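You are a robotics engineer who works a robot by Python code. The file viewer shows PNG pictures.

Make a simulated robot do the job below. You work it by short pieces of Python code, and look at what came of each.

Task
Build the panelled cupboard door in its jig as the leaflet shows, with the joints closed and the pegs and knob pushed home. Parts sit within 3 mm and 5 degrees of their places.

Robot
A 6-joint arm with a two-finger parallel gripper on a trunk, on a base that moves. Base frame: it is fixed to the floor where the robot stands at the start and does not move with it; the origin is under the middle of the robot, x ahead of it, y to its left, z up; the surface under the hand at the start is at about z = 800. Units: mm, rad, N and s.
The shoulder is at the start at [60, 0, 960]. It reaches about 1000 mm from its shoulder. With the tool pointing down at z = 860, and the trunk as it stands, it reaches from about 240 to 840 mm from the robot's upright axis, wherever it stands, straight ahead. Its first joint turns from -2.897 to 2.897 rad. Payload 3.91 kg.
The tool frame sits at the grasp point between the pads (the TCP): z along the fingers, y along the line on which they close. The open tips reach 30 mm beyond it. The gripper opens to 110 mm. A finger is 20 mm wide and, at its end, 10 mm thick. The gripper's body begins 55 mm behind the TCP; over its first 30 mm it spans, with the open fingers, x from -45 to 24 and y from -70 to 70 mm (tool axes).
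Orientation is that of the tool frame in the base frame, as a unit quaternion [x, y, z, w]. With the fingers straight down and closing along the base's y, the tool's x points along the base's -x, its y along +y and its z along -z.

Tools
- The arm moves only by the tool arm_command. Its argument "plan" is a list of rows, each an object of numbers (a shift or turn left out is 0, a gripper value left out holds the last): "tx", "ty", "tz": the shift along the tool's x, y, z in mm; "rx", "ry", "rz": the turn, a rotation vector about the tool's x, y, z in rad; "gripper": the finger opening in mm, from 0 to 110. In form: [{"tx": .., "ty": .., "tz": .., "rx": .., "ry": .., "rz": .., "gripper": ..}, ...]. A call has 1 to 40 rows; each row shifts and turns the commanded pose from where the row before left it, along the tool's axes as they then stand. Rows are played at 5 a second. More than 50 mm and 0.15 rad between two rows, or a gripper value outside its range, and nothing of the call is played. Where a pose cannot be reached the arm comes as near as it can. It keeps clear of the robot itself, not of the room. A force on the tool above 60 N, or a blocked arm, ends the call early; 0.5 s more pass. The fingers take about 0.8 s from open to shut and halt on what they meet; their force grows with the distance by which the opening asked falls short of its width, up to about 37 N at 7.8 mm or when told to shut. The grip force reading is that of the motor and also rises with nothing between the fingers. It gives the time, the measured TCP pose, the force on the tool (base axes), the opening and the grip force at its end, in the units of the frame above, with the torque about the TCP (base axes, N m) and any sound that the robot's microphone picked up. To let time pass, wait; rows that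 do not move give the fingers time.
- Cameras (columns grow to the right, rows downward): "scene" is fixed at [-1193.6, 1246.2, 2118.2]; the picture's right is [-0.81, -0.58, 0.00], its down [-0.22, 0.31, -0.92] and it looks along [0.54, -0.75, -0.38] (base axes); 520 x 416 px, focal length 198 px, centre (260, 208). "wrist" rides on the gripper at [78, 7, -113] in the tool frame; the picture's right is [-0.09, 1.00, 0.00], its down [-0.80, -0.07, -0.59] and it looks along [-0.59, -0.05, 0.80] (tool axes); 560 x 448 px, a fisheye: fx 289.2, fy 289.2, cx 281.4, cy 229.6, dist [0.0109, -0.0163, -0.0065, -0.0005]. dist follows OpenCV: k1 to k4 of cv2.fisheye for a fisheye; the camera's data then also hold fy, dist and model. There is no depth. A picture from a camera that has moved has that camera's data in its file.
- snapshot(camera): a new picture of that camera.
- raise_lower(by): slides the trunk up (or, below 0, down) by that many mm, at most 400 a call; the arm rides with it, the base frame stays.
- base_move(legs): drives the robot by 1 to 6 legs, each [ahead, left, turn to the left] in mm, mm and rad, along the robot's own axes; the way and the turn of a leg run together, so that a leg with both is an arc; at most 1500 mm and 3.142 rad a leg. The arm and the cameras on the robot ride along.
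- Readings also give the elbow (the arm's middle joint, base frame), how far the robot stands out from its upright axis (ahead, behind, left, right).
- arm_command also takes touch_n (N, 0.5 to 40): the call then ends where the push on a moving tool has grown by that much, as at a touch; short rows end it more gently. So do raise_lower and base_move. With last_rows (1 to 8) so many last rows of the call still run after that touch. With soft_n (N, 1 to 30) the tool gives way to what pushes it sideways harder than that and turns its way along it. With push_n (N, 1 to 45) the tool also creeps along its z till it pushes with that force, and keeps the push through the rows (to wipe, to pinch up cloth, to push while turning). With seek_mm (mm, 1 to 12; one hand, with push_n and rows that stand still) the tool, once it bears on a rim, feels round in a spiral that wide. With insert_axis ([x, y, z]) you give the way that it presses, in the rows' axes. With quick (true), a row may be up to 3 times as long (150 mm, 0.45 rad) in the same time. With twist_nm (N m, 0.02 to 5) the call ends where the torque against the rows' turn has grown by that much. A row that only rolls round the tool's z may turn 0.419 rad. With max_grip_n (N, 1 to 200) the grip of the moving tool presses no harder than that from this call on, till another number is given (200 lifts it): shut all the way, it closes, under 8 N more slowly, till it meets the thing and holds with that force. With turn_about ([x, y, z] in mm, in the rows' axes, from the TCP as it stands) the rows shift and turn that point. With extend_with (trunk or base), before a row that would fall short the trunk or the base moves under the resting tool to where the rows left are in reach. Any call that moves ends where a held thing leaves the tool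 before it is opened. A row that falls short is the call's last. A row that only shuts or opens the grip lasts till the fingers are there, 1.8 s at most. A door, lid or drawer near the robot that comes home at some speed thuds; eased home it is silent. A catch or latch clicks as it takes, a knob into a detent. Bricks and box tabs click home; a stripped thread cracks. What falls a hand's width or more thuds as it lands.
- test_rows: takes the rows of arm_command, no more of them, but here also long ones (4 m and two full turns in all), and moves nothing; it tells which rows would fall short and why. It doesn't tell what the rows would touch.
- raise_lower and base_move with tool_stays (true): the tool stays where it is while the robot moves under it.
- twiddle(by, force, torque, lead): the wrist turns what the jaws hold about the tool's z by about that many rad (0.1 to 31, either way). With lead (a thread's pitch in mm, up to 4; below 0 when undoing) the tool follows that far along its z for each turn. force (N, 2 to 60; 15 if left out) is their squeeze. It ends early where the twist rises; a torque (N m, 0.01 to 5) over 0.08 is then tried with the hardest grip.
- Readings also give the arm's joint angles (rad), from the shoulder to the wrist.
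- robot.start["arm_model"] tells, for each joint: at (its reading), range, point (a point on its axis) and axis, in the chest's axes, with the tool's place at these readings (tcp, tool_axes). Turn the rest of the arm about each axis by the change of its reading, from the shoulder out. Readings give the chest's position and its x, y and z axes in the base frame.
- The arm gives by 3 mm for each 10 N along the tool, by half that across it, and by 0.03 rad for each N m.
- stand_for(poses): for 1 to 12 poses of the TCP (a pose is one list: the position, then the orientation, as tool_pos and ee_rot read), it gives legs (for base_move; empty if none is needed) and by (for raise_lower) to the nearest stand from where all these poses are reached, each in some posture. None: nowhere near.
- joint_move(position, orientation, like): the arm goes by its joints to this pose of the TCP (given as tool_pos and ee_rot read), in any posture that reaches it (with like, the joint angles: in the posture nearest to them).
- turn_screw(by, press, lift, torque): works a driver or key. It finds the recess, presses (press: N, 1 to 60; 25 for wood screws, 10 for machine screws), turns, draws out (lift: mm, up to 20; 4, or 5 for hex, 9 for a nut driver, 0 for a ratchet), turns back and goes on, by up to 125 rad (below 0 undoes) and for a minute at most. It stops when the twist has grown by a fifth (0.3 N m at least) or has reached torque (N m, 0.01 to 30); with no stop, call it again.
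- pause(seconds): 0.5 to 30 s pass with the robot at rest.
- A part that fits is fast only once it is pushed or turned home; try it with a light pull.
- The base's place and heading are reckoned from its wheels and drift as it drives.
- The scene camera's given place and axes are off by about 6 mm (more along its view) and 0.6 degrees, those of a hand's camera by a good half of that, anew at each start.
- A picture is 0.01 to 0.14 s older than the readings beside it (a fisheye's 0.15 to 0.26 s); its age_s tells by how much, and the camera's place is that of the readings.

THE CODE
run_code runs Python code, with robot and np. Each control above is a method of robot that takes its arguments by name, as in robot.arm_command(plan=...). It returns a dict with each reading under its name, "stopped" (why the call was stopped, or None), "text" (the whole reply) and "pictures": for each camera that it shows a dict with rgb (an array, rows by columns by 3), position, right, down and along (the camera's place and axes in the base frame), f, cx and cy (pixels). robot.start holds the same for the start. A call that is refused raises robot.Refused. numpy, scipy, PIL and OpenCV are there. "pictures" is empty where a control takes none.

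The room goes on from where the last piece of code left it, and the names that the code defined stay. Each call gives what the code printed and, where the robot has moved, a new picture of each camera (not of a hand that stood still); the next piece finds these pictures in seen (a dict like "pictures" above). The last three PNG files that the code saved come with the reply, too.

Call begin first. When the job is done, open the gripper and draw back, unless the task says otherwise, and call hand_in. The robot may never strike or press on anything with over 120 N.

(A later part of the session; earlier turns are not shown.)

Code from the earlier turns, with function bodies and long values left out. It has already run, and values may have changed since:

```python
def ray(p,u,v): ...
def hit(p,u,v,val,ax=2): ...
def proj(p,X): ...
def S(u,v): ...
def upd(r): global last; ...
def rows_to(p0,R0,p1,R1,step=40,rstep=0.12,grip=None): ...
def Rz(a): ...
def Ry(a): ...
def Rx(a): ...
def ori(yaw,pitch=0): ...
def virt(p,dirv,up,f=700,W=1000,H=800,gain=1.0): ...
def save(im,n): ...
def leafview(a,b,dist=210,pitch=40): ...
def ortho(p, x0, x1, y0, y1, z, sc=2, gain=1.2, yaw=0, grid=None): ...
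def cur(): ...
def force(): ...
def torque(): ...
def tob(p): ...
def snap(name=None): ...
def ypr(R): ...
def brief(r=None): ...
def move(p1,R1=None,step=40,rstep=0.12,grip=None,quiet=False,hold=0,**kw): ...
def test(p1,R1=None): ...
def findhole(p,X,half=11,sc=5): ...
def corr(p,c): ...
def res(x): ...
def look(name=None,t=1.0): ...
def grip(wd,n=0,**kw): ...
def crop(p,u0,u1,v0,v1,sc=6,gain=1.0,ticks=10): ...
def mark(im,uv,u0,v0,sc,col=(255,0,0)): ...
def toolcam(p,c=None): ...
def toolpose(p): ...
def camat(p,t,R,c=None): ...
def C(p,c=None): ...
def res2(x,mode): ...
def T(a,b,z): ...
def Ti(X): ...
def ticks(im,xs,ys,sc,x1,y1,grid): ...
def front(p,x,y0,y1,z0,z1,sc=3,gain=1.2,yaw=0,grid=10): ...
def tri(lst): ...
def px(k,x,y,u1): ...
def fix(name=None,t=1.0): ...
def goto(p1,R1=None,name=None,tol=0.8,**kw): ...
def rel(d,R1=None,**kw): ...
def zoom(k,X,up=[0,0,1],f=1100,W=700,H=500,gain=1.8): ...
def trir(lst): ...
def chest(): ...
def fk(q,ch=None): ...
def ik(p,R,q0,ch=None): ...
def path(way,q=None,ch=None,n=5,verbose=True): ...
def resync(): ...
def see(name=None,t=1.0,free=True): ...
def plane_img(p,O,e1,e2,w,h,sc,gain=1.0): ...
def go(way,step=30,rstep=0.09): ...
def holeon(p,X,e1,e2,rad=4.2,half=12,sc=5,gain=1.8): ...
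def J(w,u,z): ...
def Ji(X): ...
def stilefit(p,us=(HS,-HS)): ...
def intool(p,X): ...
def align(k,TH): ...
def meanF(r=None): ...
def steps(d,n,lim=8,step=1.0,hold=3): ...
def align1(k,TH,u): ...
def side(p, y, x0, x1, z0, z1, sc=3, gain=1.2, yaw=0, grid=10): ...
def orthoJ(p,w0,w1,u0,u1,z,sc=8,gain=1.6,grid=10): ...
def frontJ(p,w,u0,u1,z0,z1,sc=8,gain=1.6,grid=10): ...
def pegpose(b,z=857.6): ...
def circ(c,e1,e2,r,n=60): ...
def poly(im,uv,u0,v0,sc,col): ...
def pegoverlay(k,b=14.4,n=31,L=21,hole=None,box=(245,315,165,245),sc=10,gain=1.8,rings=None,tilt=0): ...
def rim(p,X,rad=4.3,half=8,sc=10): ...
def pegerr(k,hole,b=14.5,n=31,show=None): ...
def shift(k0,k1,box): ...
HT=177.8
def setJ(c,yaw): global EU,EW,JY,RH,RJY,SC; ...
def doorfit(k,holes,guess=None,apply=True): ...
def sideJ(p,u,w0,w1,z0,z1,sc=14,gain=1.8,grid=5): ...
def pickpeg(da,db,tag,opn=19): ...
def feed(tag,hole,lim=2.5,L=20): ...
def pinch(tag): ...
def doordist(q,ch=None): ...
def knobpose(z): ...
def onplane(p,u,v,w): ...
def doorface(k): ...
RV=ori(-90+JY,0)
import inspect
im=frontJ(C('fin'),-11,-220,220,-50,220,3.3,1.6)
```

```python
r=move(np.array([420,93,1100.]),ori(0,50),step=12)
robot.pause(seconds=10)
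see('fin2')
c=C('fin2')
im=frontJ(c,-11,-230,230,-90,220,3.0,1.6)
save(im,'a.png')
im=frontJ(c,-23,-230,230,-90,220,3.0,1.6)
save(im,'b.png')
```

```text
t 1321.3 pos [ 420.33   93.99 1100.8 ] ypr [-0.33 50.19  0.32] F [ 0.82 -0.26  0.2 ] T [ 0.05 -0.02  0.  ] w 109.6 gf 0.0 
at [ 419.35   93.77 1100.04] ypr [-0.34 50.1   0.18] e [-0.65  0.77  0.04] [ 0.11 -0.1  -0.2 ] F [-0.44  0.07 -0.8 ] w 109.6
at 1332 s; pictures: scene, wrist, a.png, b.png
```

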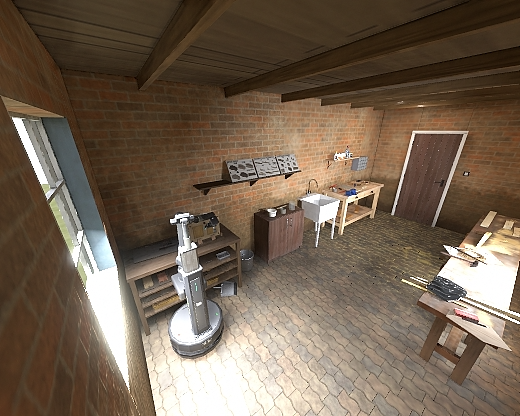

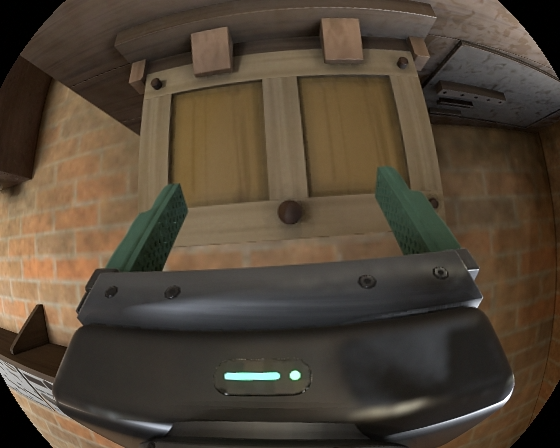

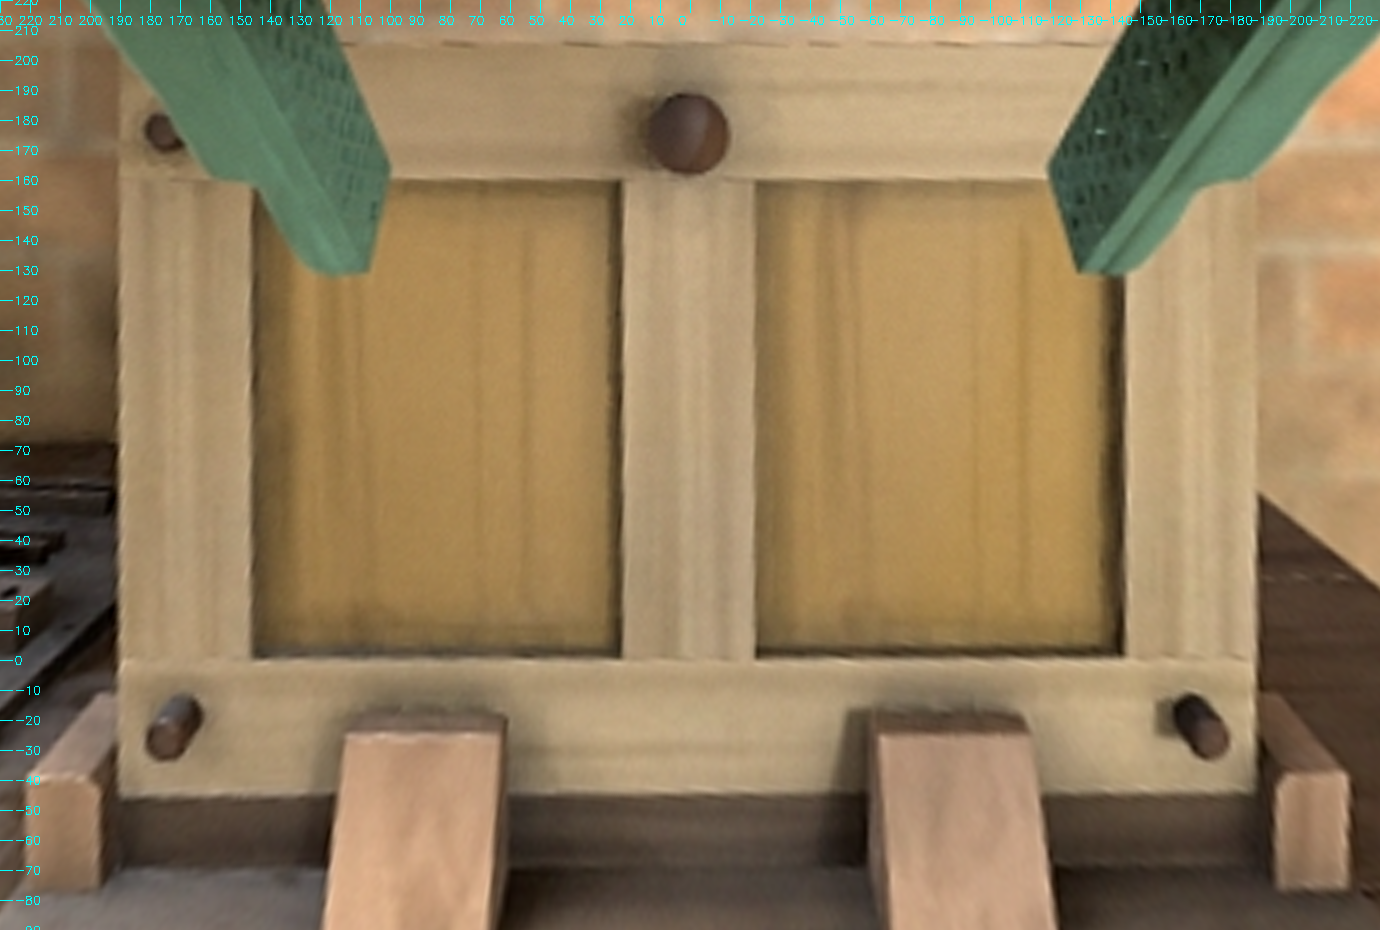

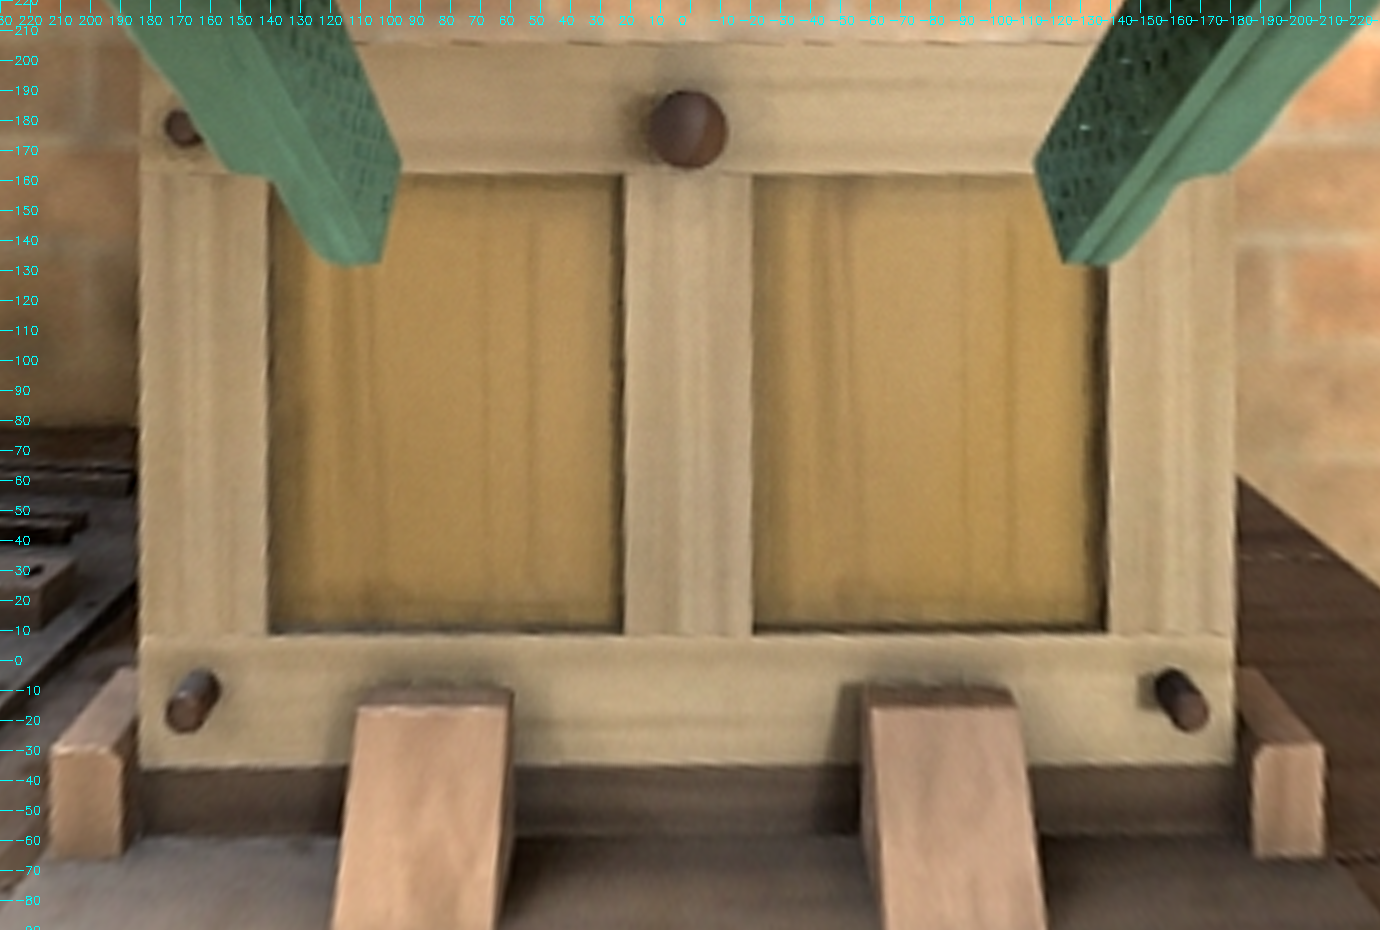

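Request:
hand_in()

```text
Handed in.
```

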